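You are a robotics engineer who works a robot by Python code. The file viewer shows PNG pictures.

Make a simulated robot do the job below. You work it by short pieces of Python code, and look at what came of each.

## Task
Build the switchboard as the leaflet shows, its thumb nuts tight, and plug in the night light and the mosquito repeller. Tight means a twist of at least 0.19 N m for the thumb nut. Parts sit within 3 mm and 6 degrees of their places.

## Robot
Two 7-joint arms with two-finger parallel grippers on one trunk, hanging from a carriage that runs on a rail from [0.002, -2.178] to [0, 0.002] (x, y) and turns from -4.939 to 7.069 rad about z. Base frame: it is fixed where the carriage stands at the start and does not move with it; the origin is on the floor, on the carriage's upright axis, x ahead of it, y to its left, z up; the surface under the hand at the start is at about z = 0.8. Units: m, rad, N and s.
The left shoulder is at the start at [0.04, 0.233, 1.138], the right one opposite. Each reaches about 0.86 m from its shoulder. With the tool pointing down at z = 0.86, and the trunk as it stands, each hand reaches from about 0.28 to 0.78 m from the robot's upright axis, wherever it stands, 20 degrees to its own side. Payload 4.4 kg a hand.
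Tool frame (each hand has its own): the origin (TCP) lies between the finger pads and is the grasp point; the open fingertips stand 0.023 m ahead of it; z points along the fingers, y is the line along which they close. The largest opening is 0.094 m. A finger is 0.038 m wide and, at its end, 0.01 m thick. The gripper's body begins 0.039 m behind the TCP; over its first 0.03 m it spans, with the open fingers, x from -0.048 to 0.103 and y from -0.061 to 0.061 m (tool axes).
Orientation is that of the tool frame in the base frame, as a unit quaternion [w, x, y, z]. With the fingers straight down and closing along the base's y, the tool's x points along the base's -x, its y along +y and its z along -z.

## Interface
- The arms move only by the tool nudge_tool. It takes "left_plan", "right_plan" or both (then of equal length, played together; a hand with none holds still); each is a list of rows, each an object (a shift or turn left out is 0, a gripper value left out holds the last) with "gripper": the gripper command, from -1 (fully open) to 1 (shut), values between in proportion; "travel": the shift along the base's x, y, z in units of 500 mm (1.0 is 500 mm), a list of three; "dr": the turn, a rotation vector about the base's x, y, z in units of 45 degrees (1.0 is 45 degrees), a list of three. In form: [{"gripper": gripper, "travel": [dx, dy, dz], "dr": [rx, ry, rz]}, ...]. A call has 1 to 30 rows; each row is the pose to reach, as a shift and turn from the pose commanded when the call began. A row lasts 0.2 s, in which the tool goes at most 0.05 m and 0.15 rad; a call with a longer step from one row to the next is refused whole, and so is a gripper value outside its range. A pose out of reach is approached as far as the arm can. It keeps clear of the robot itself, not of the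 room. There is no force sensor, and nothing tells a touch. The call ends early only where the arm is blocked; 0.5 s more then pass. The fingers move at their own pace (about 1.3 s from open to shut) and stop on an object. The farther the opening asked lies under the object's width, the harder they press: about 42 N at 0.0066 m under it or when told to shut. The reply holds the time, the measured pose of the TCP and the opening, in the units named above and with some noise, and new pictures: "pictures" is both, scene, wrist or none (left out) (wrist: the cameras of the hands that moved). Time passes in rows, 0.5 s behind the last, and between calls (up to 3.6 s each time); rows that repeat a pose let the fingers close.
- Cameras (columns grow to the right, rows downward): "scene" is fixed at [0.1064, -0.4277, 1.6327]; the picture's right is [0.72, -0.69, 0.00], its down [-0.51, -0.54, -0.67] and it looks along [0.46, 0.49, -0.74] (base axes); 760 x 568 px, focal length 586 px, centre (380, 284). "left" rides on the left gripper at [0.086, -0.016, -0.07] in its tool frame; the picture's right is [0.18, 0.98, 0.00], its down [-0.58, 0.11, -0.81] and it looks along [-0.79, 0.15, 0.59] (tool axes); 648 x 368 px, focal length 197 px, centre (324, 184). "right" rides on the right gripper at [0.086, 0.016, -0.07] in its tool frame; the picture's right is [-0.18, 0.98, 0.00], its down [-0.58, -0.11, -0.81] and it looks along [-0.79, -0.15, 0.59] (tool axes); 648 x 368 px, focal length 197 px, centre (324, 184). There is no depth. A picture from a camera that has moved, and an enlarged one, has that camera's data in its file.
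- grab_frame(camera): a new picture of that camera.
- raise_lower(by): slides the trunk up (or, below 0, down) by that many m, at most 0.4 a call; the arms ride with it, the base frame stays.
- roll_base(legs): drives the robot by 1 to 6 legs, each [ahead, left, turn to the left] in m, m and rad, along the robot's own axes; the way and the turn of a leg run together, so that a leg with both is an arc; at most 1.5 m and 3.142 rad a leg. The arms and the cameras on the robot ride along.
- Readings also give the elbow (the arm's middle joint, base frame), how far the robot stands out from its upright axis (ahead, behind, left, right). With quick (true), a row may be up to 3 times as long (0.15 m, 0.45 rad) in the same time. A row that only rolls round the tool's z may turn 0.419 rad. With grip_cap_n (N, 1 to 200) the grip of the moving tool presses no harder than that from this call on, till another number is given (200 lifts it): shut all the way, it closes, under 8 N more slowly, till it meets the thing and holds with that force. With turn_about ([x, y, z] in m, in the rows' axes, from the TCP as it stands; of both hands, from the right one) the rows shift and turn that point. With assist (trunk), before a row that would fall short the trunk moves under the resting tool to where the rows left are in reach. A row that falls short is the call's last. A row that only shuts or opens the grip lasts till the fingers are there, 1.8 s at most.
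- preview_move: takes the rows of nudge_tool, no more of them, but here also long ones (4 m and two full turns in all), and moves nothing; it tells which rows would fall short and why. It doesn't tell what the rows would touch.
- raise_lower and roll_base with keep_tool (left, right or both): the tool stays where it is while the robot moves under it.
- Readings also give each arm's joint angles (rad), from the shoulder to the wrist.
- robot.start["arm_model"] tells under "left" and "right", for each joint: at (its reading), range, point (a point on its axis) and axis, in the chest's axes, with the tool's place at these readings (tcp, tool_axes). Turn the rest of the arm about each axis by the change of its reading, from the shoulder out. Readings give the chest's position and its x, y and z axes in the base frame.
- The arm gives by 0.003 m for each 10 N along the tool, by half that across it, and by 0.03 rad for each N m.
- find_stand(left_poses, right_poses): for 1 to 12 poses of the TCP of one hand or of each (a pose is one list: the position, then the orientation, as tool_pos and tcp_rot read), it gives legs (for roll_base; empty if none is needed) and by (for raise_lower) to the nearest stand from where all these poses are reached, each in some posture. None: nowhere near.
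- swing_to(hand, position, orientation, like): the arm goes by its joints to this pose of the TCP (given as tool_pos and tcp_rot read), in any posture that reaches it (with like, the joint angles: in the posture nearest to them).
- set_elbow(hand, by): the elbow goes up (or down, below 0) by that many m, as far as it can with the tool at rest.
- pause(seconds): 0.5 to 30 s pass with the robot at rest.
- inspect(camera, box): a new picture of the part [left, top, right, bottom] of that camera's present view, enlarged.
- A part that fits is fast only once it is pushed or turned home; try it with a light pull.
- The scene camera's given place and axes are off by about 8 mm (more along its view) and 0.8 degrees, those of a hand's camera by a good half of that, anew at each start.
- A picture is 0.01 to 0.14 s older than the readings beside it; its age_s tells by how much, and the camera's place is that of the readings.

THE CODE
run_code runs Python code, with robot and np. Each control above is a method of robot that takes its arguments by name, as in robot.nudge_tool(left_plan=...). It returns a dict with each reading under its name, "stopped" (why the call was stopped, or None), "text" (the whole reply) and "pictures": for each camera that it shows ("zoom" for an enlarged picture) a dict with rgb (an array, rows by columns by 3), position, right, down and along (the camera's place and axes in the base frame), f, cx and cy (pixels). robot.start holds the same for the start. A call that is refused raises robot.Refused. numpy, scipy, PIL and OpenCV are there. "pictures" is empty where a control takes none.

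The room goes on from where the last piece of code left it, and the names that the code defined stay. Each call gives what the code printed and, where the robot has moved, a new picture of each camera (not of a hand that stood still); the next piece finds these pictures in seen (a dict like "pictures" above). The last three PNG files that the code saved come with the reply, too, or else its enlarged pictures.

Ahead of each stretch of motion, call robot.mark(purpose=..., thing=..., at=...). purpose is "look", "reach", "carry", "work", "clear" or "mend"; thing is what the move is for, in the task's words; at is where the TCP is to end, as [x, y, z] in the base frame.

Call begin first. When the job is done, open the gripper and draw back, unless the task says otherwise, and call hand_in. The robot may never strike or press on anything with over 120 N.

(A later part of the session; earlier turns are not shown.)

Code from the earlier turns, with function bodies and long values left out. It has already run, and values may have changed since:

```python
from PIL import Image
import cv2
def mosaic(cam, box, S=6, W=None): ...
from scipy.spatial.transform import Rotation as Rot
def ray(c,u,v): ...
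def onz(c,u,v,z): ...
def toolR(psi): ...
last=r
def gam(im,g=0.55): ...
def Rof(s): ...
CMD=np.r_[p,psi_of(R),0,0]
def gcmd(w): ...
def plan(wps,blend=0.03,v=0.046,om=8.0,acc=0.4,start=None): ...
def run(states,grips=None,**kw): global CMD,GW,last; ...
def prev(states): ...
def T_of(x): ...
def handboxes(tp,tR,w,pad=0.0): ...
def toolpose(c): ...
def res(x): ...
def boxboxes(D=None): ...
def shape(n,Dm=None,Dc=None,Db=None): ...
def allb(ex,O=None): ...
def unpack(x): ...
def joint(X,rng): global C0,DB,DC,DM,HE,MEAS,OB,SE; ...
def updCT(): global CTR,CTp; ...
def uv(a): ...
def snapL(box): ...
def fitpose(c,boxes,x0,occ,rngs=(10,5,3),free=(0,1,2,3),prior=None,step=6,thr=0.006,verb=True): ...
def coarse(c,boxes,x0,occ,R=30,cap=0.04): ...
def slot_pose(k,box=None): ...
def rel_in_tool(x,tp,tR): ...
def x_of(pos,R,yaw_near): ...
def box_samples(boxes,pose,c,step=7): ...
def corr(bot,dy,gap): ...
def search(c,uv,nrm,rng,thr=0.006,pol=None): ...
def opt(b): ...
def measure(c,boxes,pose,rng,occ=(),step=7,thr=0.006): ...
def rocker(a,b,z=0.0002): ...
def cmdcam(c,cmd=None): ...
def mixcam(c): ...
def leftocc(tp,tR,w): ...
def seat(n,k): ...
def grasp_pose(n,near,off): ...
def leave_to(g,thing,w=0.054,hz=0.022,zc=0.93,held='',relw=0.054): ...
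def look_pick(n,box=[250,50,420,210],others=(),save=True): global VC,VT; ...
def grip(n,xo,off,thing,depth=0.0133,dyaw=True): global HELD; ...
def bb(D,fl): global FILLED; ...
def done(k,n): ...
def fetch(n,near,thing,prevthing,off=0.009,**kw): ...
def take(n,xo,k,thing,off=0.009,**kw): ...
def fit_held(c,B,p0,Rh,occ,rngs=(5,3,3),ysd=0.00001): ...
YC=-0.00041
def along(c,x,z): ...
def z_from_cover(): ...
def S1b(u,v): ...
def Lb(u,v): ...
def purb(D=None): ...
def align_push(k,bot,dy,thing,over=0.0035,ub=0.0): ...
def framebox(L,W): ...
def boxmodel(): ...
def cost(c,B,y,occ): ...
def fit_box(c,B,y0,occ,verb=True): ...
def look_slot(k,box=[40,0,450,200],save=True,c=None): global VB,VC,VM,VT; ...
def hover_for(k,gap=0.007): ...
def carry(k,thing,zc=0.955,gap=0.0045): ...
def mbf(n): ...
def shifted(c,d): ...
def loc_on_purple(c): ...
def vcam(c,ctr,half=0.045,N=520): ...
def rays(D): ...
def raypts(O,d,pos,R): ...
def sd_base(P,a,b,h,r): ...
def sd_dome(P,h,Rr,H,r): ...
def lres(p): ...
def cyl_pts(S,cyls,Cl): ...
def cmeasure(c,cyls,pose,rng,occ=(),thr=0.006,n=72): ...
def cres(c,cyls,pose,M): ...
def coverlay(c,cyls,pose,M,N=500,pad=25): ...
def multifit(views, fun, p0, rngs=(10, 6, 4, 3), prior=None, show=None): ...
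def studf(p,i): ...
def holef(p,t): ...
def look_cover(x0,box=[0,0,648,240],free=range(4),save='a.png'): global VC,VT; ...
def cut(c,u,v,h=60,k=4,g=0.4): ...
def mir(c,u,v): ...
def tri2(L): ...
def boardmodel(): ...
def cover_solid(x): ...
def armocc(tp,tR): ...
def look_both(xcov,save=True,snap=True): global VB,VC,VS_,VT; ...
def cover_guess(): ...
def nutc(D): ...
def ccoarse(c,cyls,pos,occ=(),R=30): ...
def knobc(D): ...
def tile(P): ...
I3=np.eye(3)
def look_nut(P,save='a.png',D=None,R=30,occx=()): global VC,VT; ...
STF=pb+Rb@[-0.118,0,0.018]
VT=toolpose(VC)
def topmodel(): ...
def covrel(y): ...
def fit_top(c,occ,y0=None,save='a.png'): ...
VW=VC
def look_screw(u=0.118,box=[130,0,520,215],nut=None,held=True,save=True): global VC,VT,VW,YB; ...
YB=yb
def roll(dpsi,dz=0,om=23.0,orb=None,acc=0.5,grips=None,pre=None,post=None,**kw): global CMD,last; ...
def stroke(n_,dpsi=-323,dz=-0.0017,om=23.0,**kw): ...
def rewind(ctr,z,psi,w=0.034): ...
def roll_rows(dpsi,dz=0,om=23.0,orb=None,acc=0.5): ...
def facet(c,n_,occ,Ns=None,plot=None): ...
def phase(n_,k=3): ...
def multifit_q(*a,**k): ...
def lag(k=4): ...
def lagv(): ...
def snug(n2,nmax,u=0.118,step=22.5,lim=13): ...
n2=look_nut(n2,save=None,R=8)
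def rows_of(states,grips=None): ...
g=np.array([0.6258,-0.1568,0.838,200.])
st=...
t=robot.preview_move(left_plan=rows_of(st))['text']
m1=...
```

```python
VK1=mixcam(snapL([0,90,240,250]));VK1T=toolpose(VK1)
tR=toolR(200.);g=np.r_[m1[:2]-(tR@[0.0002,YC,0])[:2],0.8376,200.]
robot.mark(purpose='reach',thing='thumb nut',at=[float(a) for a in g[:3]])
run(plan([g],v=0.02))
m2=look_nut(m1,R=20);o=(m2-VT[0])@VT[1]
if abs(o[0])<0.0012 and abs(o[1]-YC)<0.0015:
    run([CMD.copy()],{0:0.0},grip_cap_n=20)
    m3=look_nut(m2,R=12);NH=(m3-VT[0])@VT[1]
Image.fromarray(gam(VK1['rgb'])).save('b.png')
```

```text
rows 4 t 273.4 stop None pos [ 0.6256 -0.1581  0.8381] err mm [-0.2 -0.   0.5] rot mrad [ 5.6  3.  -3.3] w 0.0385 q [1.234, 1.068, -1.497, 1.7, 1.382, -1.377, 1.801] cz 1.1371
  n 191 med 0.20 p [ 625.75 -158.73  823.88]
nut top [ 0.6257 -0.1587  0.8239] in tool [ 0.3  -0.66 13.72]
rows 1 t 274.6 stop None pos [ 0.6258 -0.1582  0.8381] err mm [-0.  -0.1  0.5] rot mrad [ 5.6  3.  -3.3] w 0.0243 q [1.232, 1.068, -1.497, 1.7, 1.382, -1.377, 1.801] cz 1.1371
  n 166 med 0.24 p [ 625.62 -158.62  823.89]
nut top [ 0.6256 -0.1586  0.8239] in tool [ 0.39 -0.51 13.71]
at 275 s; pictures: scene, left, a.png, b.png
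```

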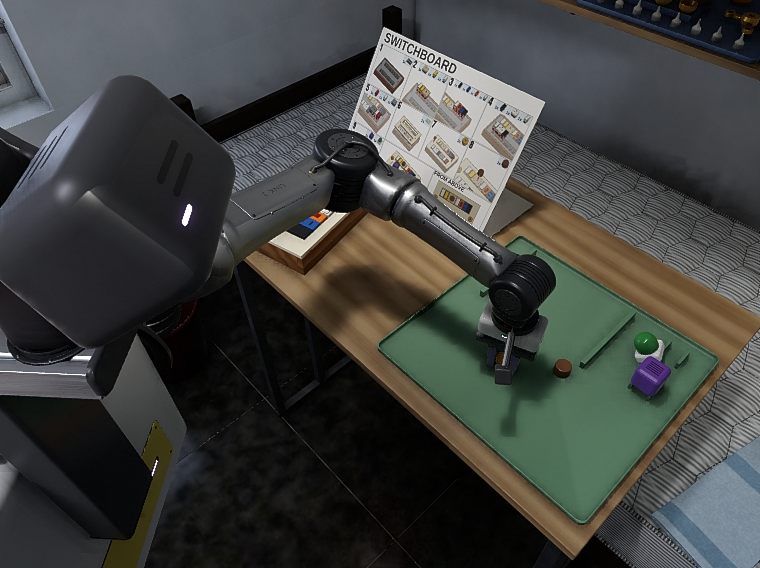

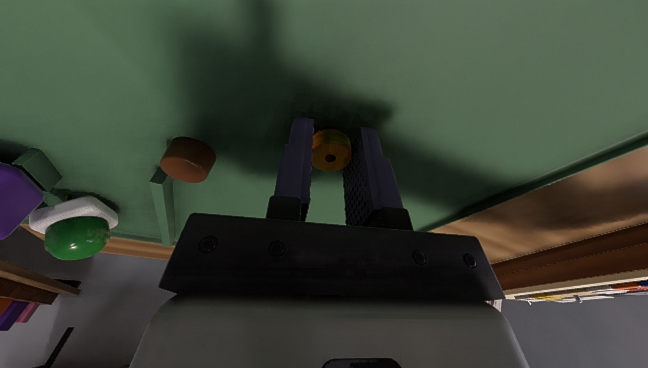

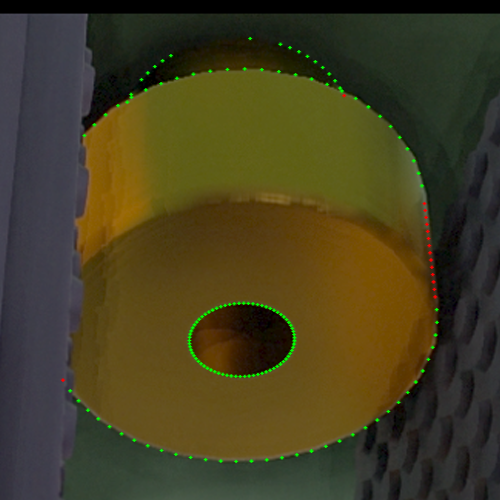

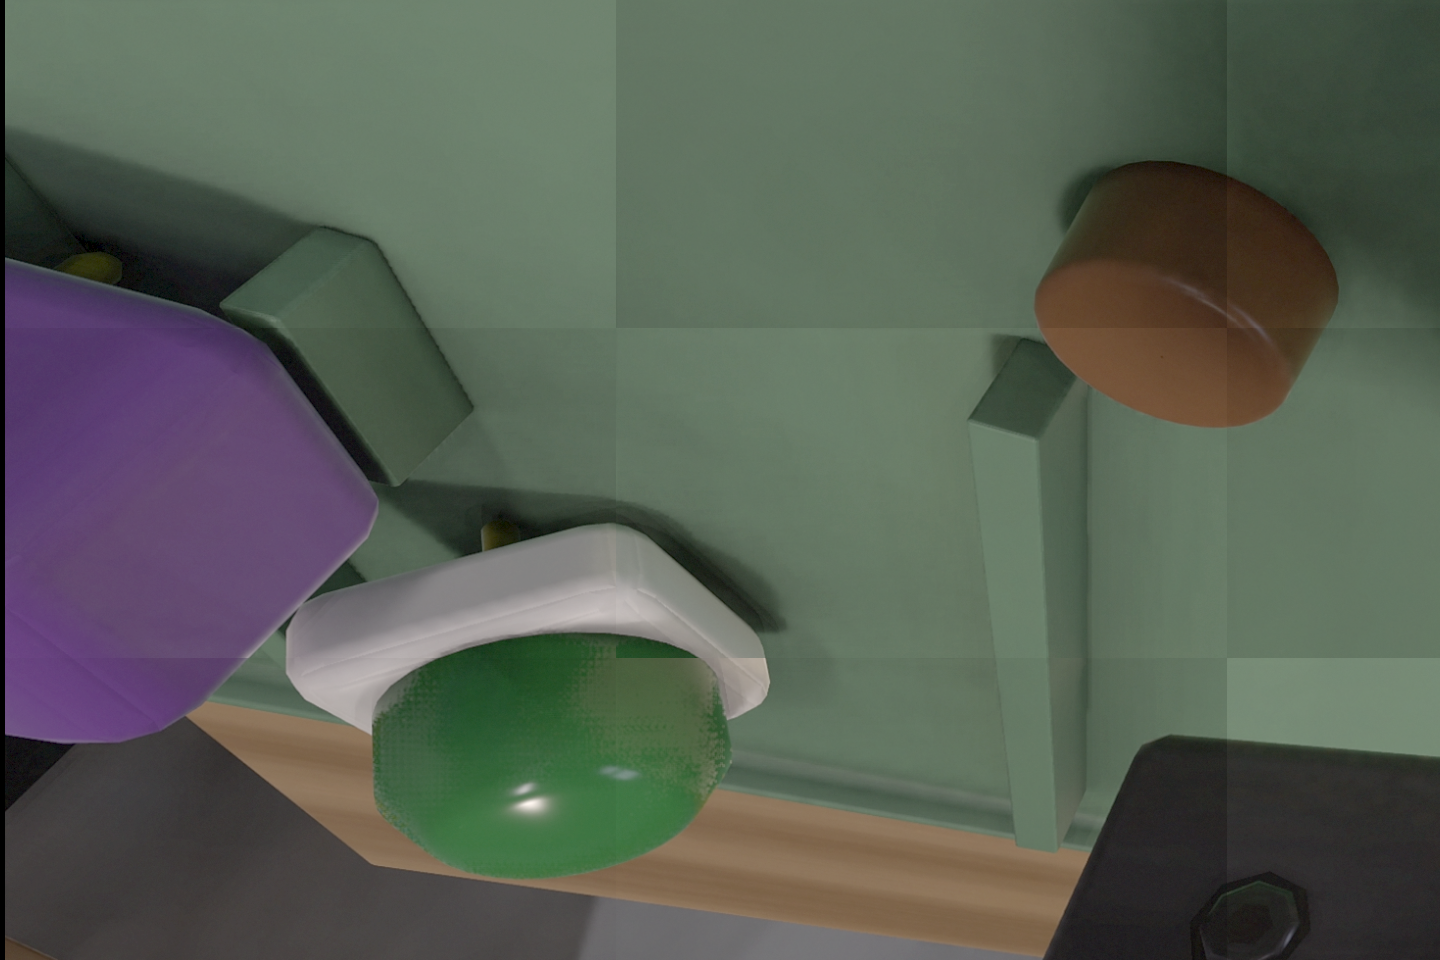

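```python
VK2=mixcam(snapL([0,120,240,280]));VK2T=toolpose(VK2);Image.fromarray(gam(VK2['rgb'],0.45)).save('c.png')
o=toolR(326.)@np.r_[NH[:2],0];tg=STF+[0,0.0004,0]-o
st=plan([[CMD[0],CMD[1],0.925,CMD[3]+10],[tg[0],tg[1],0.925,322],[tg[0],tg[1],0.910,326]],blend=[0.05,0.03],om=8.4)
t=robot.preview_move(left_plan=rows_of(st))['text'];print(t)
def look_stud(u,box=[130,0,520,215]):
    global VW,VT
    VW=mixcam(snapL(box));VT=toolpose(VW);tp,tR=VT
    occ=handboxes(tp,tR,last['left_width'],0.0005)+[(tp,tR,[-0.013,-0.013,0.013],[0.013,0.013,0.034])]
    y=fit_top(VW,occ,y0=YB);pb,Rb=T_of(y);s_=pb+Rb@[u,0,0.018];print('box',y,'stud by board',s_,'in tool',(s_-tp)@tR*1e3)
    n_=look_nut(tp+tR@NH,save=None,R=6);c=tile(tp+tR@[0,0,0.04])
    cy=[(0.003,0,0.008,0.0,'s')];pc=multifit([(c,occ,0)],lambda p,t:(cy,(s_-[0,0,0.0102]+tR[:,1]*p[0]*1e-3,I3)),[0.],rngs=(8,5,3),show='b.png')
    print('stud direct dy',pc);return y,s_,n_,pc[0]*1e-3
if t.startswith('every'):
    robot.mark(purpose='carry',thing='thumb nut',at=[float(tg[0]),float(tg[1]),0.894])
    run(st)
    y_,s_,n_,dy=look_stud(-0.118,[100,0,560,215])
```

```text
every row is in reach
rows 18 t 278.5 stop None pos [0.7412 0.3781 0.9102] err mm [-0.7  0.4  0.2] rot mrad [-3.1 -3.2  1.1] w 0.0238 q [1.189, 1.824, -1.571, 1.147, 1.819, -1.274, 2.646] cz 1.1351
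  scores [(618, [0.6266, 0.3494, 0.8474, 193.607]), (618, [0.6265, 0.3494, 0.8474, 193.608]), (573, [0.6258, 0.3492, 0.8475, 193.4512])]
box [  0.6266   0.3494   0.8474 193.607    0.0389  -0.0016] stud by board [0.7412 0.3772 0.8654] in tool [-0.3268  0.7726 44.613 ]
  n 172 med 0.21 p [742.47 377.92 896.22]
nut top [0.7425 0.3779 0.8962] in tool [ 0.35 -0.49 13.78]
  n 6 med 0.56 p [-0.14]
stud direct dy [-0.1433]
at 279 s; pictures: scene, left, c.png, a.png, b.png
```

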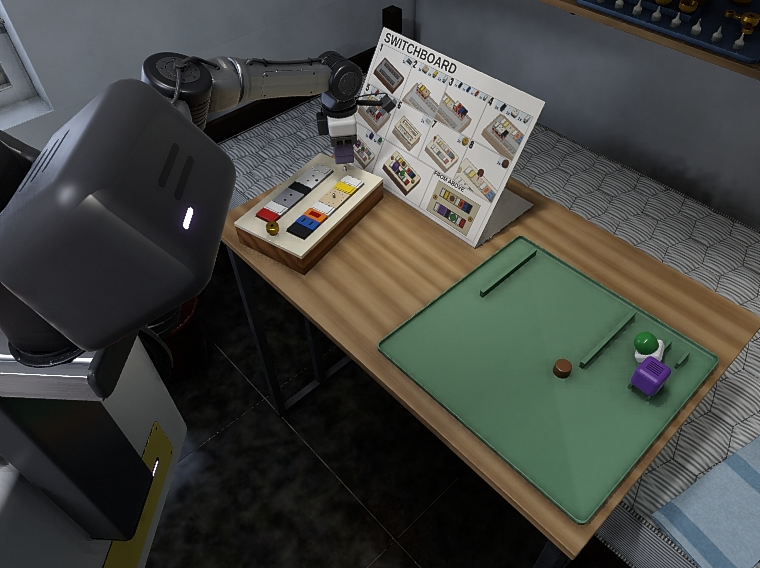

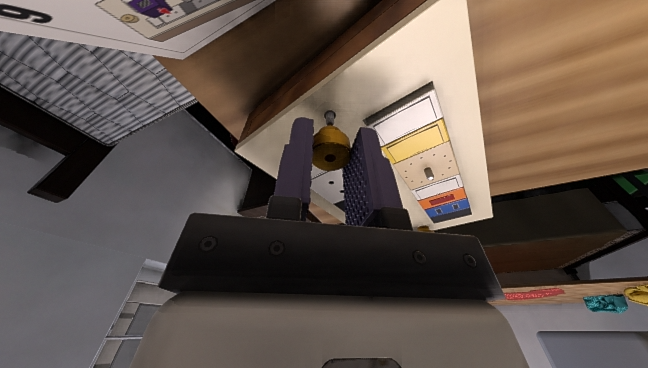

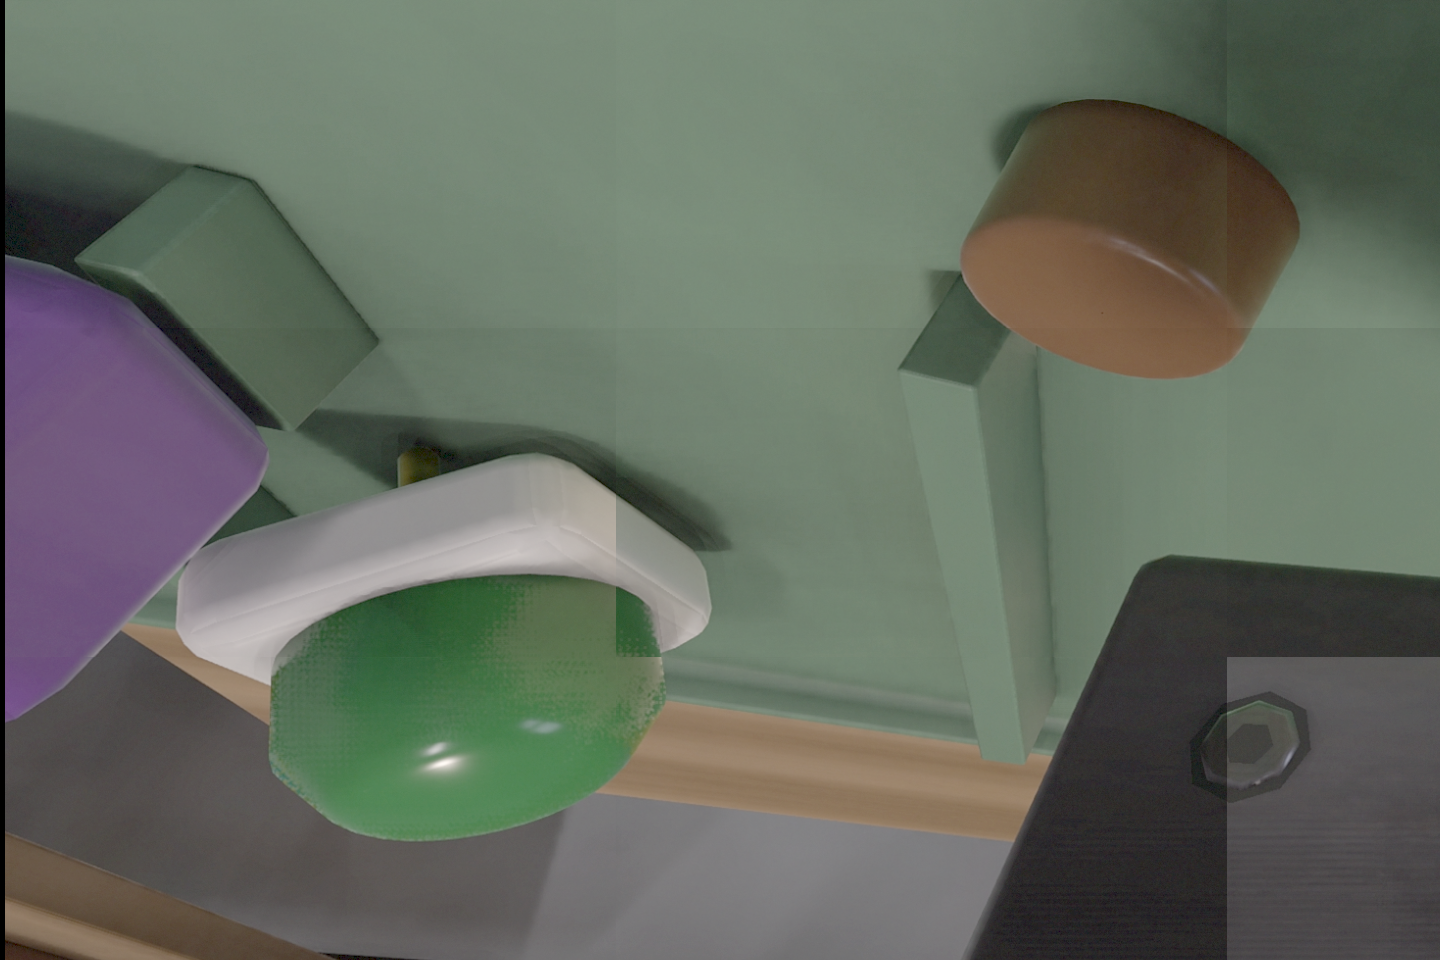

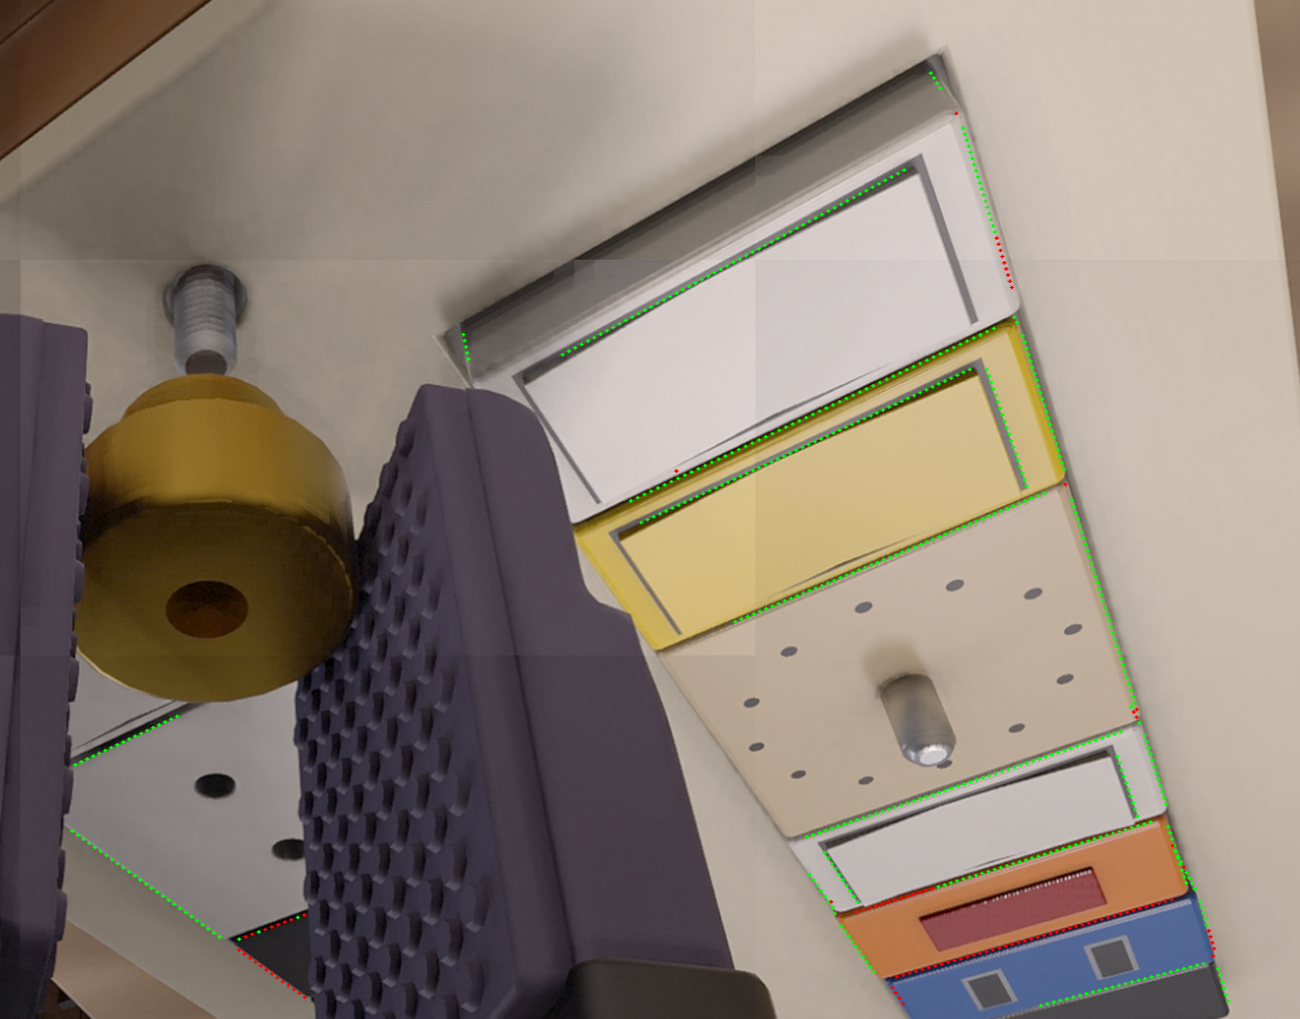

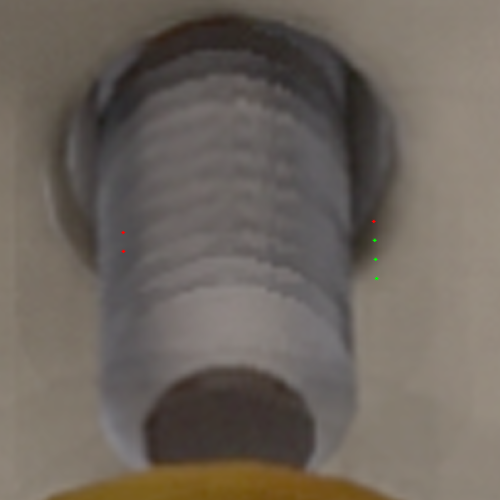

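```python
tp,tR=VT;c=tile(tp+tR@[0,0,0.04]);n_o=[(tp,tR,[-0.0085,-0.0085,0.013],[0.0085,0.0085,0.0338])]
p0=(s_+tR[:,1]*-0.00068)*1e3
pc=multifit([(c,n_o,0)],lambda p,t:([(p[2]*1e-3,0,0,0,'h'),(0.003,-0.009,-0.002,0,'s')],(np.r_[p[:2]*1e-3,s_[2]],I3)),np.r_[p0[:2],2.0],rngs=(6,4,3),show='b.png')
sd=np.r_[pc[:2]*1e-3,s_[2]];print('stud tip in tool',(sd-tp)@tR*1e3,'nut',(n_-tp)@tR*1e3)
L=[(0.805+0.59*(z-0.802)) for z in(0.93,0.96)];print(L)
sc=mosaic('scene',[300,40,420,190]);Image.fromarray(cv2.resize(gam(sc['rgb'],0.7),None,fx=1.3,fy=1.3,interpolation=cv2.INTER_CUBIC)).save('a.png')
# leaflet's lower left corner as the hand camera sees it now
c0=mixcam(snapL([0,0,300,70]));Image.fromarray(cv2.resize(gam(c0['rgb']),None,fx=0.7,fy=0.7)).save('c.png')
for uv_ in((183,58),(276,0)): print(onz(c0,uv_[0]*6,uv_[1]*6,0.802))
```

```text
n 61 med 0.06 p [742.69 377.4    1.94]
stud tip in tool [ 0.7423 -0.234  44.6141] nut [ 0.3508 -0.4946 13.7779]
[0.8805200000000001, 0.89822]
[0.804  0.4786 0.802 ]
[0.8036 0.3903 0.802 ]
at 279 s; pictures: b.png, a.png, c.png
```

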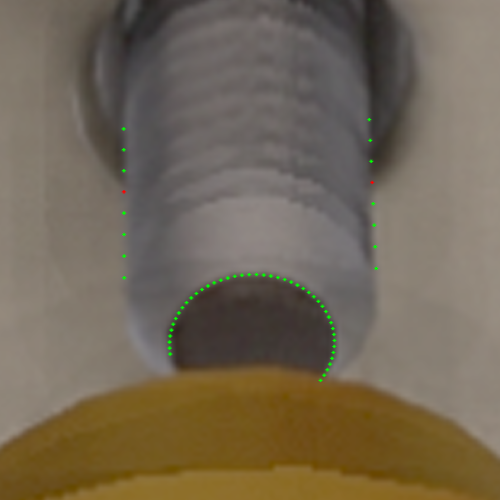

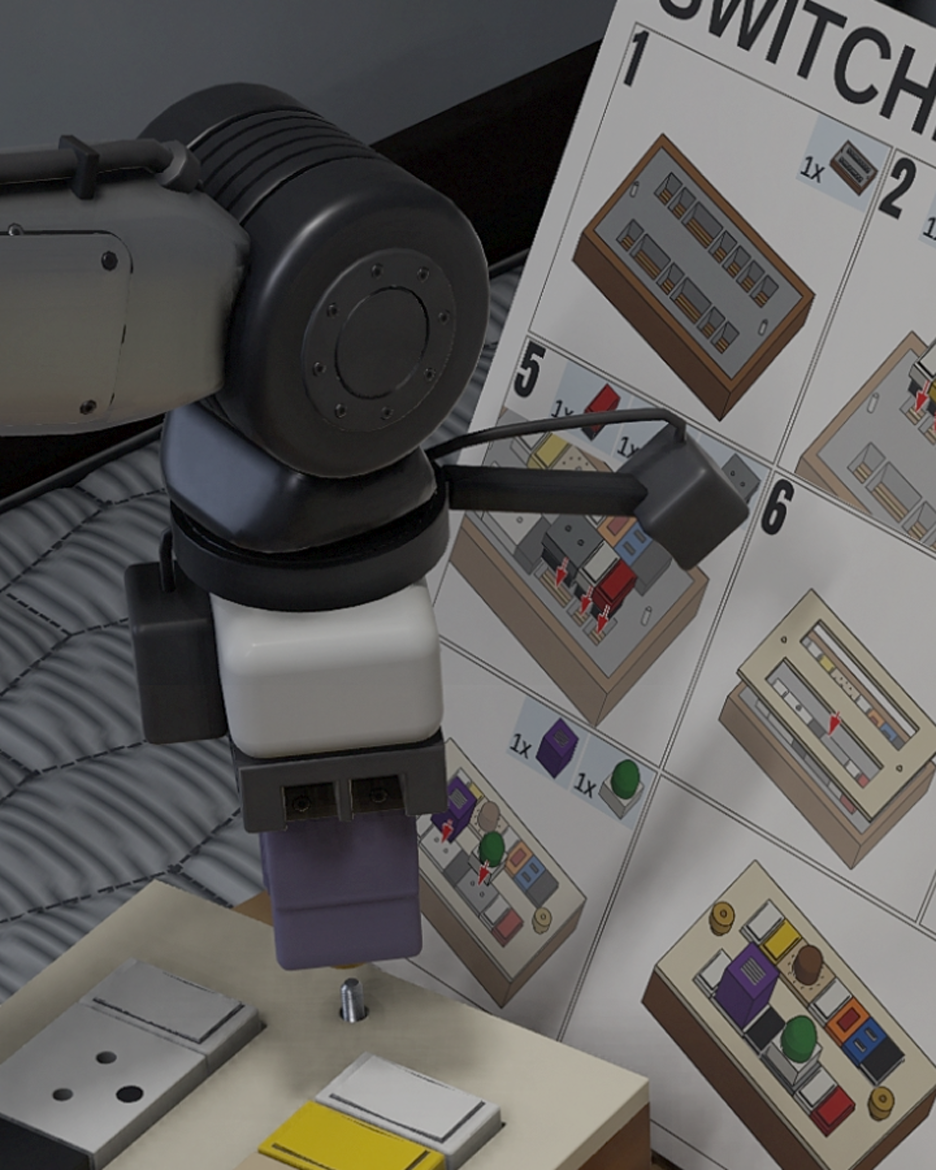

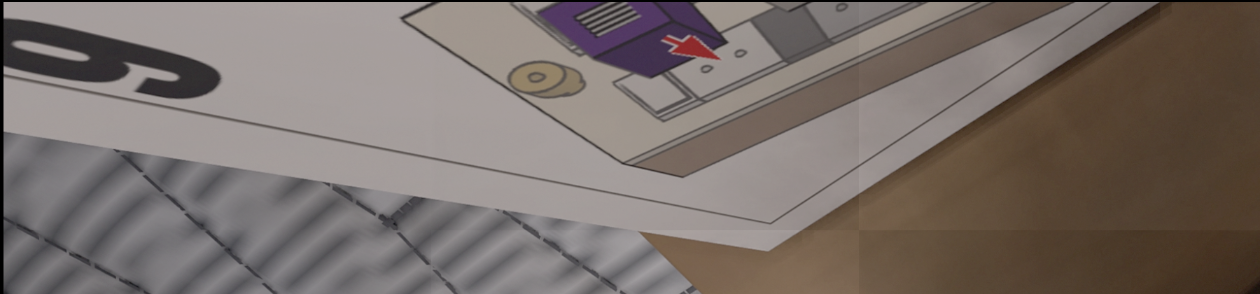

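```python
d_=ray(c0,3,132/0.7);P=c0['position']+d_*(0.4786-c0['position'][1])/d_[1];print('leaflet edge',P,'slope',(P[0]-0.804)/(P[2]-0.802))
d=tR@[0.00015,0.00035,0];g=np.r_[CMD[:2]+d[:2],CMD[2]-0.0163,335.]
robot.mark(purpose='carry',thing='thumb nut',at=[float(a) for a in g[:3]])
run(plan([[g[0],g[1],CMD[2]-0.008,g[3]],g],v=0.006,om=5,blend=0.003))
BF=[100,0,560,215]
y_,n_=look_screw(u=-0.118,box=BF)
```

```text
leaflet edge [0.8472 0.4786 0.8805] slope 0.5501742336525302
rows 6 t 279.9 stop None pos [0.7423 0.3776 0.8943] err mm [0.5 0.2 0.6] rot mrad [-0.4 -2.  -3.2] w 0.0241 q [1.171, 1.808, -1.606, 1.138, 1.845, -1.229, 2.796] cz 1.1351
  scores [(370, [0.6265, 0.3506, 0.8472, 193.2971]), (351, [0.6257, 0.3503, 0.8471, 193.3234]), (283, [0.6272, 0.3511, 0.8486, 193.1261])]
  n 177 med 0.28 p [742.52 377.57 879.72]
nut top [0.7425 0.3776 0.8797] in tool [ 0.53 -0.49 13.98]
box [  0.6265   0.3506   0.8472 193.2971  -0.0017  -0.0292] 
stud foot in tool [-0.63 -0.11 38.65] nut-stud (tool) [  1.16  -0.38 -24.67] GAP 4.59
at 280 s; pictures: scene, left, a.png, b.png
```

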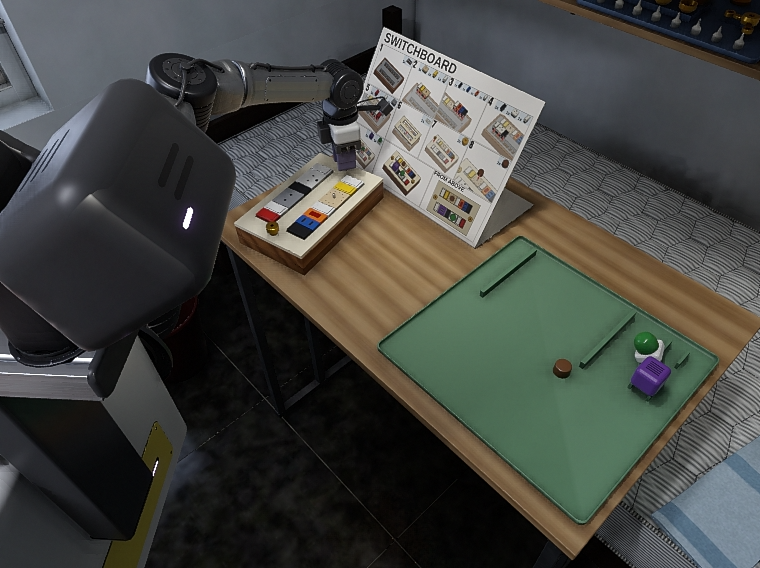

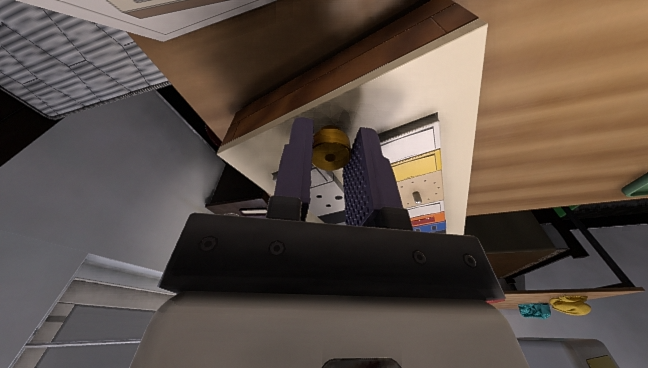

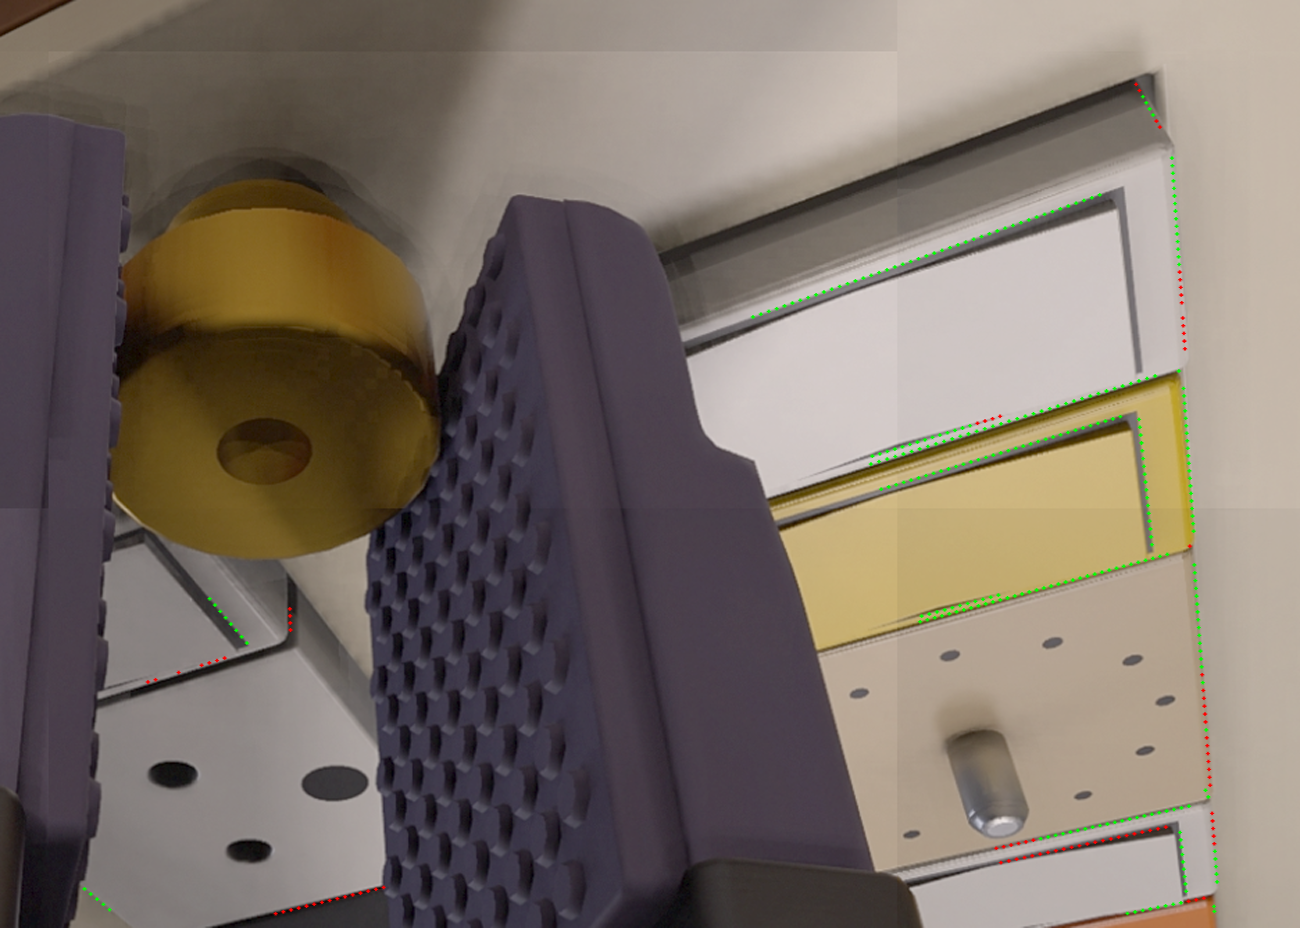

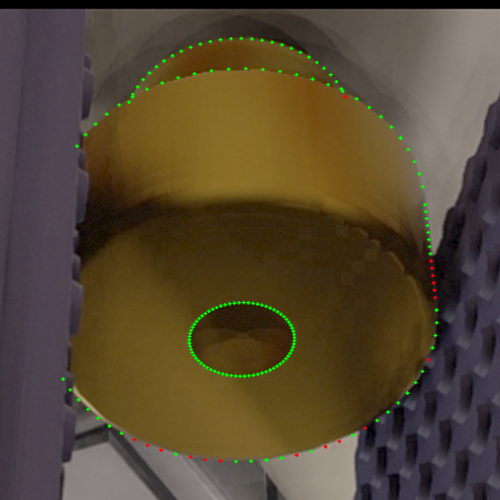

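```python
def stroke(n_,dpsi=-323,dz=-0.0009,om=23.0,pre=0.0,**kw):
    tp,tR=VT;o=(n_-tp)@tR;o[1]=-0.0001;c=CMD[:3]+toolR(CMD[3])@np.r_[o[:2],0]
    robot.mark(purpose='work',thing='thumb nut',at=[float(CMD[0]),float(CMD[1]),float(CMD[2]+dz)])
    return roll(dpsi,dz,om=om,orb=(c,o),pre=pre,**kw)
stroke(n_,dpsi=-325,dz=-0.002,pre=None)
y2,n2=look_screw(u=-0.118,box=BF)
```

```text
rows 17 t 283.7 stop None pos [0.7422 0.3764 0.8934] psi 10.0 err mm [ 0.4 -0.6  1.7] rot mrad [ 2.   0.2 -4.3] w 0.0239 q [1.344, 1.812, -1.695, 1.138, 1.772, -1.283, -2.866] cz 1.1313
  scores [(215, [0.6267, 0.351, 0.8467, 193.1893]), (144, [0.6261, 0.3508, 0.8467, 193.2315]), (124, [0.6264, 0.3505, 0.8475, 193.2339])]
  n 170 med 0.30 p [742.23 377.63 878.1 ]
nut top [0.7422 0.3776 0.8781] in tool [ 0.51 -0.49 13.6 ]
box [  0.6267   0.351    0.8467 193.1893  -0.0101  -0.0032] 
stud foot in tool [-0.03 -0.83 37.24] nut-stud (tool) [  0.54   0.34 -23.63] GAP 3.55
at 284 s; pictures: scene, left, a.png, b.png
```

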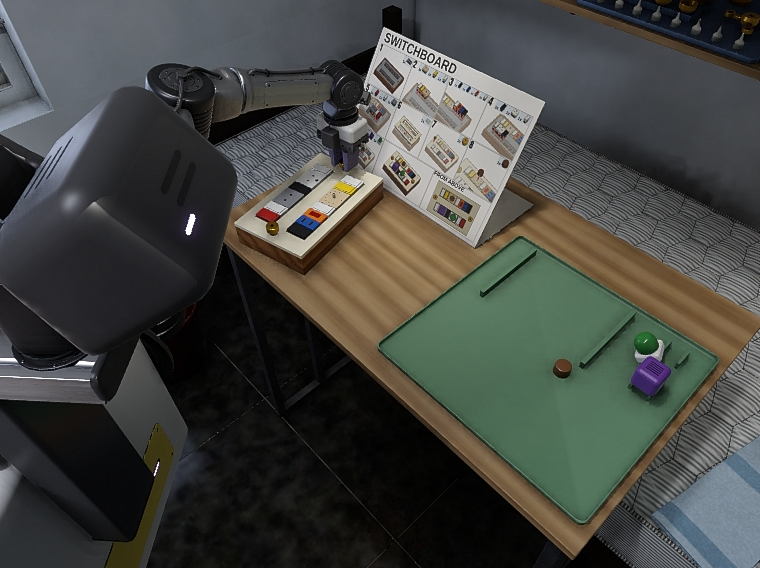

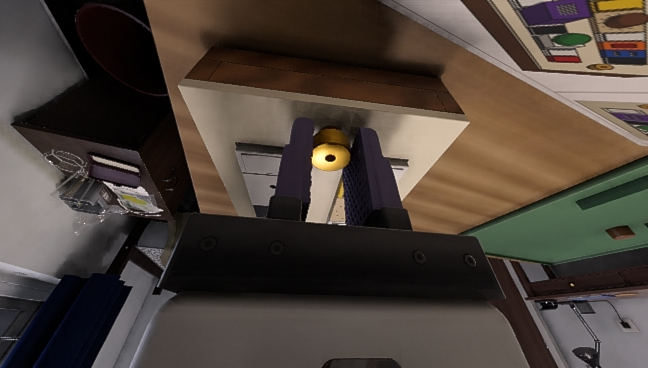

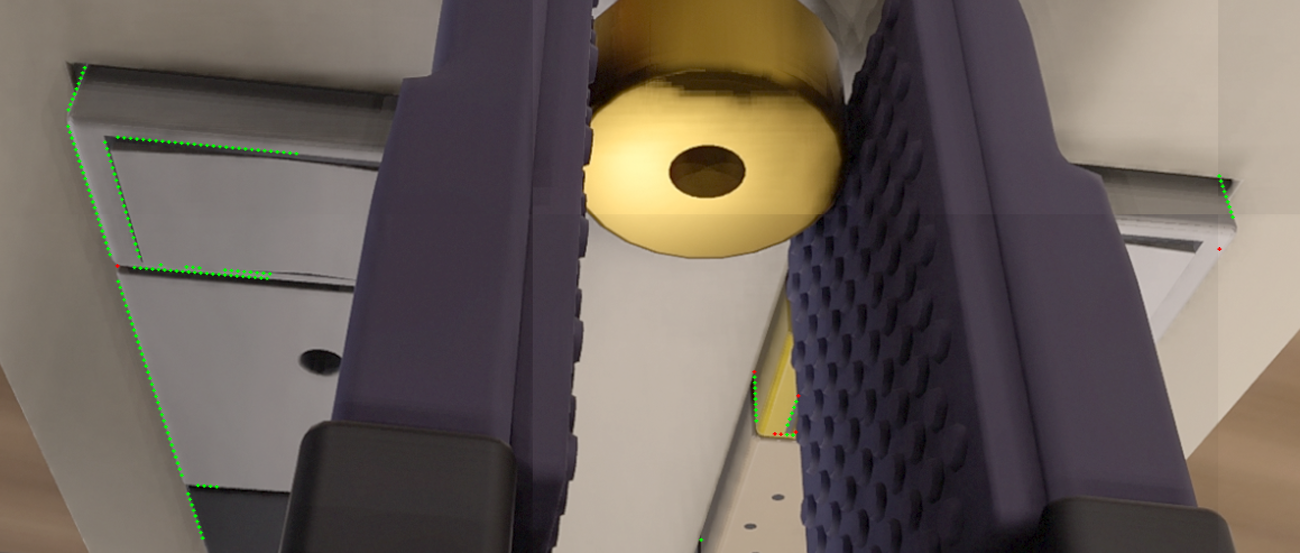

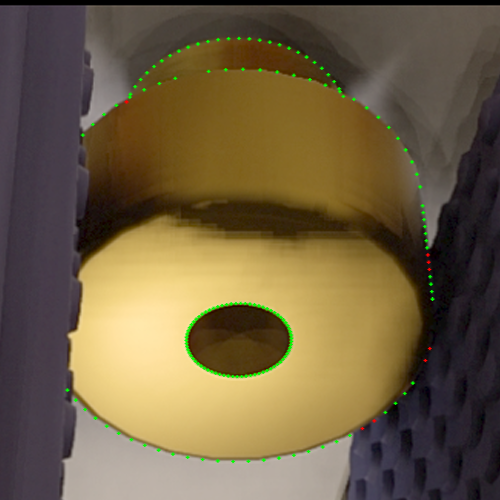

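```python
def rewind(ctr,z,psi,w=0.034):
    robot.mark(purpose='work',thing='thumb nut',at=[float(ctr[0]),float(ctr[1]),float(z)])
    return roll(psi-CMD[3],z-CMD[2],orb=(ctr,[0,-0.0003]),pre=w)
CF=np.array([0.7422,0.3774]);zt=0.8787
for it in range(3):
    rewind(CF,zt+0.0136,335.)
    y_,n_=look_screw(u=-0.118,box=BF,nut=[CF[0],CF[1],zt]);o=(n_-VT[0])@VT[1]
    if abs(o[1]-YC)>0.0012 or abs(o[0])>0.0015: print('off centre');break
    CF=0.5*(CF+n_[:2])
    stroke(n_,dpsi=-325,dz=-0.0009)
    y2,n2=look_screw(u=-0.118,box=BF,nut=n_-[0,0,0.0009]);zt-=0.0009
    if lagv()>1.5 or abs(y2[3]-193.4)>1.2: print('lag');break
```

```text
rows 18 t 288.2 stop None pos [0.7427 0.376  0.8931] psi 335.0 err mm [ 0.6 -1.1  0.8] rot mrad [ 0.   0.  -1.2] w 0.0336 q [0.997, 1.813, -1.487, 1.14, 1.909, -1.204, 2.784] cz 1.1268
  scores [(338, [0.6266, 0.3511, 0.8475, 193.1157]), (338, [0.6266, 0.3511, 0.8475, 193.106]), (282, [0.6256, 0.3504, 0.8474, 193.5777])]
  n 200 med 0.35 p [742.35 377.94 878.99]
nut top [0.7423 0.3779 0.879 ] in tool [-0.08 -0.85 13.31]
box [  0.6266   0.3511   0.8475 193.1157   0.0015  -0.0306] 
stud foot in tool [-0.78 -0.41 36.94] nut-stud (tool) [  0.7   -0.44 -23.63] GAP 3.54
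rows 18 t 293.6 stop None pos [0.7434 0.3767 0.8907] psi 10.0 err mm [ 1.3 -0.5 -0.7] rot mrad [ 0.   0.  -0.3] w 0.0239 q [1.309, 1.812, -1.672, 1.136, 1.785, -1.278, -2.866] cz 1.1306
  scores [(123, [0.6264, 0.3495, 0.849, 193.6478]), (118, [0.6267, 0.3498, 0.8486, 193.6155]), (118, [0.6267, 0.3498, 0.8486, 193.6168])]
  n 174 med 0.35 p [742.29 377.68 878.48]
nut top [0.7423 0.3777 0.8785] in tool [ 0.25 -0.48 12.92]
box [  0.6264   0.3495   0.849  193.6478  -0.0028  -0.0007] 
stud foot in tool [-0.96 -0.32 34.57] nut-stud (tool) [  1.21  -0.16 -21.65] GAP 1.56
rows 18 t 298.0 stop None pos [0.7432 0.3767 0.8905] psi 335.0 err mm [ 1.1 -0.7 -0.9] rot mrad [-3.5  2.8  0.7] w 0.0338 q [1.016, 1.808, -1.511, 1.133, 1.911, -1.199, 2.78] cz 1.1302
  scores [(324, [0.6265, 0.3506, 0.8476, 193.3773]), (288, [0.6262, 0.3495, 0.8479, 193.8231]), (288, [0.6262, 0.3495, 0.8479, 193.827])]
  n 199 med 0.34 p [742.9  377.67 878.68]
nut top [0.7429 0.3777 0.8787] in tool [ 0.59 -0.61 12.72]
box [  0.6265   0.3506   0.8476 193.3773  -0.0252   0.0246] 
stud foot in tool [-0.91 -0.21 36.08] nut-stud (tool) [  1.5   -0.4  -23.36] GAP 3.27
rows 18 t 303.0 stop None pos [0.7424 0.3774 0.8904] psi 10.0 err mm [ 0.2  0.4 -0.1] rot mrad [ 2.2 -1.8 -2.3] w 0.0244 q [1.271, 1.813, -1.646, 1.14, 1.794, -1.271, -2.866] cz 1.126
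  scores [(137, [0.6253, 0.3504, 0.8485, 193.1647]), (134, [0.6257, 0.3507, 0.848, 193.1854]), (120, [0.6267, 0.3506, 0.8488, 193.151])]
  n 168 med 0.29 p [742.38 377.58 877.66]
nut top [0.7424 0.3776 0.8777] in tool [ 0.3  -0.48 12.84]
box [  0.6253   0.3504   0.8485 193.1647  -0.0048  -0.0019] 
stud foot in tool [-1.89 -0.56 34.24] nut-stud (tool) [  2.19   0.08 -21.4 ] GAP 1.32
rows 18 t 307.4 stop None pos [0.7424 0.3779 0.8903] psi 335.0 err mm [-0.1  0.5 -0.2] rot mrad [-1.5  2.4 -1.2] w 0.0341 q [0.991, 1.812, -1.491, 1.133, 1.92, -1.199, 2.777] cz 1.1266
  scores [(310, [0.6261, 0.3493, 0.8477, 193.6485]), (310, [0.6261, 0.3493, 0.8477, 193.6525]), (227, [0.6263, 0.3496, 0.8481, 193.3346])]
  n 198 med 0.37 p [742.73 377.13 877.2 ]
nut top [0.7427 0.3771 0.8772] in tool [ 0.37  0.07 13.3 ]
box [  0.6261   0.3493   0.8477 193.6485   0.0208  -0.0388] 
stud foot in tool [-1.35  0.81 34.97] nut-stud (tool) [  1.72  -0.74 -21.67] GAP 1.58
rows 18 t 312.6 stop None pos [0.742  0.3768 0.8905] psi 10.0 err mm [-0.5 -0.4  0.9] rot mrad [2.  0.2 1.7] w 0.0239 q [1.25, 1.813, -1.628, 1.14, 1.801, -1.272, -2.868] cz 1.1246
  scores [(219, [0.6272, 0.3513, 0.8477, 193.0428]), (154, [0.6266, 0.3511, 0.8477, 193.0616]), (134, [0.6261, 0.351, 0.848, 193.0198])]
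  n 171 med 0.35 p [742.71 377.72 876.42]
nut top [0.7427 0.3777 0.8764] in tool [ 0.33 -0.49 13.18]
box [  0.6272   0.3513   0.8477 193.0428  -0.0095  -0.0023] 
stud foot in tool [-0.12 -0.79 34.09] nut-stud (tool) [  0.45   0.3  -20.91] GAP 0.82
at 313 s; pictures: scene, left, a.png, b.png
```

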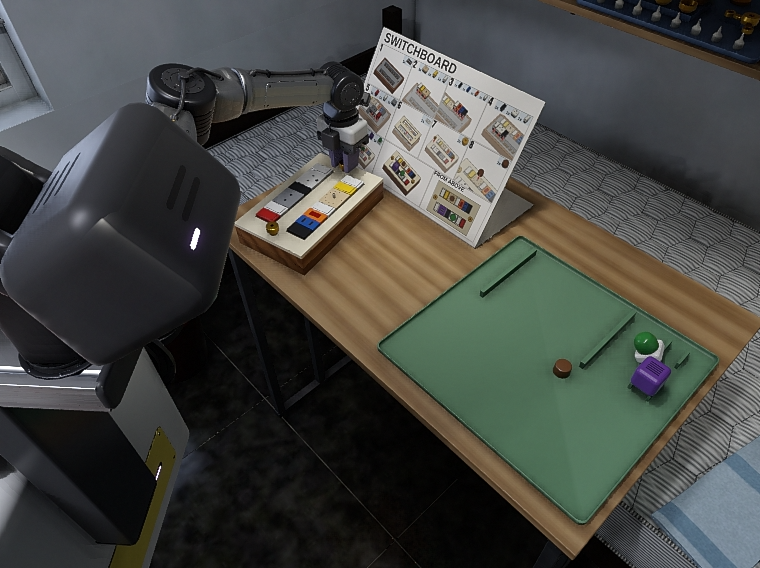

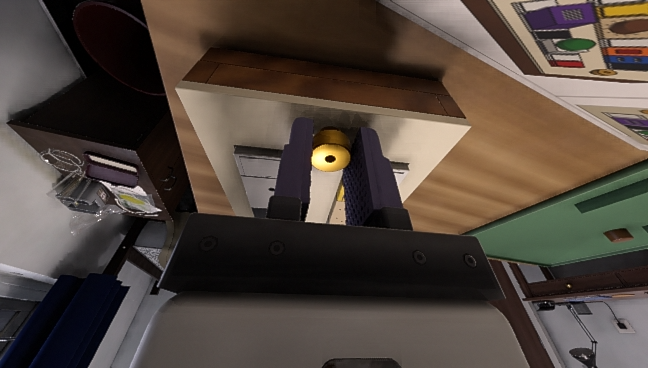

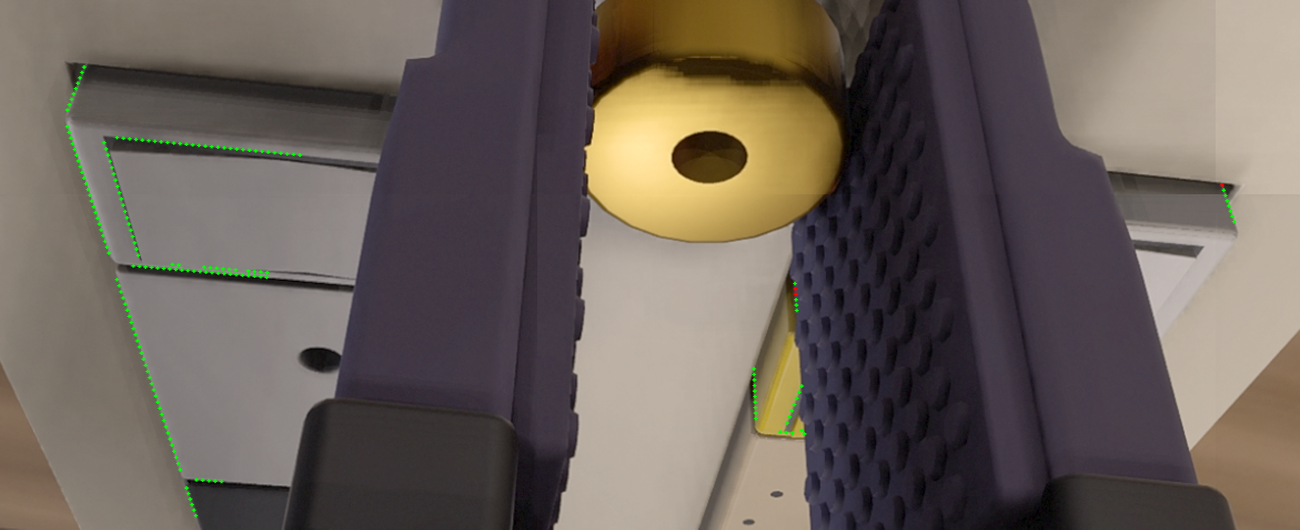

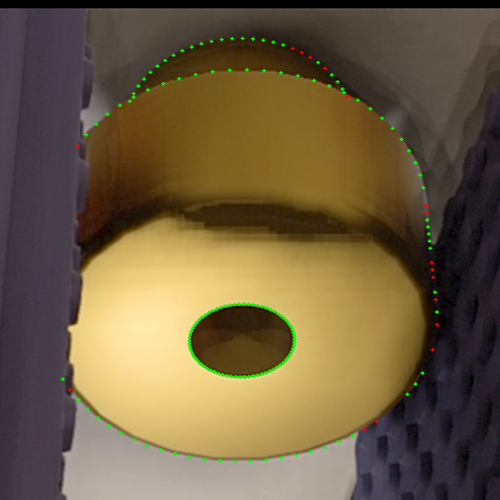

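```python
CF=np.array([0.7425,0.3775])
rewind(CF,0.8897,335.)
n_=look_nut([CF[0],CF[1],0.8763],R=12);o=(n_-VT[0])@VT[1];print('free lag',lagv());ph=phase(n_,1)[0][1]
if abs(o[1]-YC)<0.0012 and abs(o[0])<0.0015:
    TAIL=[4,3];stroke(n_,dpsi=-97.5,dz=-0.0002,om=15,grip_cap_n=200);TAIL=[];step=97.5
    for i in range(6):
        y2,n2=look_screw(u=-0.118,box=BF,nut=n_);p2=phase(n2,1)[0][1];l=lagv();sl=(p2-ph+step+7.5)%15-7.5;ph=p2
        print('>>> lag %.1f slip(mod 15) %.1f box yaw %.2f'%(l,sl,y2[3]))
        if l>9.5 or abs(y2[3]-193.4)>1.2: break
        step=67.5 if l<3 else 37.5 if l<7 else 22.5
        if CMD[3]-step<8: break
        TAIL=[3];roll(-step,-0.0001,om=10,acc=1.0);TAIL=[]
```

```text
rows 18 t 316.8 stop None pos [0.7419 0.3766 0.8904] psi 335.0 err mm [-0.5 -0.6  0.7] rot mrad [-2.   0.4 -1.2] w 0.034 q [0.953, 1.812, -1.471, 1.136, 1.936, -1.185, 2.777] cz 1.1273
  n 200 med 0.37 p [743.   377.84 876.71]
nut top [0.743  0.3778 0.8767] in tool [ 0.32 -0.86 12.98]
free lag -0.44892204802738467
facet amp/phase [(np.float64(0.034), np.float64(13.74))] hand psi 334.97
rows 12 t 319.9 stop None pos [0.7421 0.3768 0.8901] psi 237.5 err mm [-0.7 -0.7  0.6] rot mrad [-0.2  4.5 -0.2] w 0.0236 q [1.031, 1.812, -1.506, 1.134, 1.894, -1.216, 1.084] cz 1.1238
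  scores [(560, [0.6275, 0.3516, 0.848, 193.1923]), (516, [0.6275, 0.352, 0.8476, 193.1141]), (367, [0.6273, 0.3508, 0.8492, 193.3636])]
  n 148 med 0.37 p [743.03 377.19 876.32]
nut top [0.743  0.3772 0.8763] in tool [ 0.13 -0.42 13.18]
box [  0.6275   0.3516   0.848  193.1923  -0.1082  -0.0501] 
stud foot in tool [-0.69  0.85 33.69] nut-stud (tool) [  0.83  -1.27 -20.51] GAP 0.42
facet amp/phase [(np.float64(0.036), np.float64(6.22))] hand psi 237.47
>>> lag -0.4 slip(mod 15) -0.0 box yaw 193.19
rows 9 t 322.1 stop None pos [0.742  0.3769 0.89  ] psi 170.0 err mm [-0.8 -0.6  0.6] rot mrad [0.2 2.  4.3] w 0.0233 q [1.166, 1.808, -1.595, 1.134, 1.845, -1.239, -0.079] cz 1.1293
  scores [(1054, [0.628, 0.3497, 0.848, 193.5667]), (875, [0.6278, 0.3498, 0.8484, 193.6114]), (798, [0.6276, 0.3499, 0.8489, 193.5729])]
  n 175 med 0.27 p [742.46 377.08 876.36]
nut top [0.7425 0.3771 0.8764] in tool [ 0.24 -0.49 13.04]
box [  0.628    0.3497   0.848  193.5667  -0.0001  -0.1078] 
stud foot in tool [ 0.02 -0.1  33.42] nut-stud (tool) [  0.23  -0.38 -20.38] GAP 0.29
facet amp/phase [(np.float64(0.038), np.float64(3.47))] hand psi 170.21
>>> lag 3.6 slip(mod 15) 4.8 box yaw 193.57
rows 6 t 323.7 stop None pos [0.7422 0.3767 0.89  ] psi 132.5 err mm [-0.6 -0.8  0.7] rot mrad [2.6 1.  1.9] w 0.0233 q [1.176, 1.808, -1.6, 1.134, 1.84, -1.241, -0.735] cz 1.1293
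  scores [(883, [0.6273, 0.3505, 0.8483, 193.275]), (883, [0.6273, 0.3505, 0.8483, 193.2744]), (341, [0.6282, 0.3495, 0.8476, 193.8499])]
  n 169 med 0.30 p [742.15 377.53 876.21]
nut top [0.7422 0.3775 0.8762] in tool [ 0.45 -0.48 13.09]
box [  0.6273   0.3505   0.8483 193.275   -0.0053  -0.0104] 
stud foot in tool [ 0.48 -0.41 33.22] nut-stud (tool) [ -0.03  -0.07 -20.14] GAP 0.05
facet amp/phase [(np.float64(0.034), np.float64(12.06))] hand psi 132.60
>>> lag 1.7 slip(mod 15) 1.1 box yaw 193.28
rows 9 t 325.7 stop None pos [0.7428 0.3769 0.8885] psi 65.0 err mm [ 0.  -0.6 -0.7] rot mrad [ 2.8 -0.6 11.6] w 0.0234 q [1.288, 1.806, -1.674, 1.133, 1.796, -1.262, -1.897] cz 1.1323
  scores [(455, [0.6265, 0.3492, 0.8473, 193.1937]), (342, [0.6266, 0.3496, 0.8482, 193.7327]), (315, [0.6261, 0.3489, 0.8472, 193.7913])]
  n 162 med 0.35 p [742.3  377.46 875.81]
nut top [0.7423 0.3775 0.8758] in tool [-0.26 -0.41 13.39]
box [  0.6265   0.3492   0.8473 193.1937   0.0018  -0.0197] 
stud foot in tool [-1.89 -0.6  34.09] nut-stud (tool) [  1.63   0.19 -20.7 ] GAP 0.62
facet amp/phase [(np.float64(0.025), np.float64(10.54))] hand psi 65.63
>>> lag 11.1 slip(mod 15) 6.0 box yaw 193.19
at 326 s; pictures: scene, left, a.png, b.png
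```

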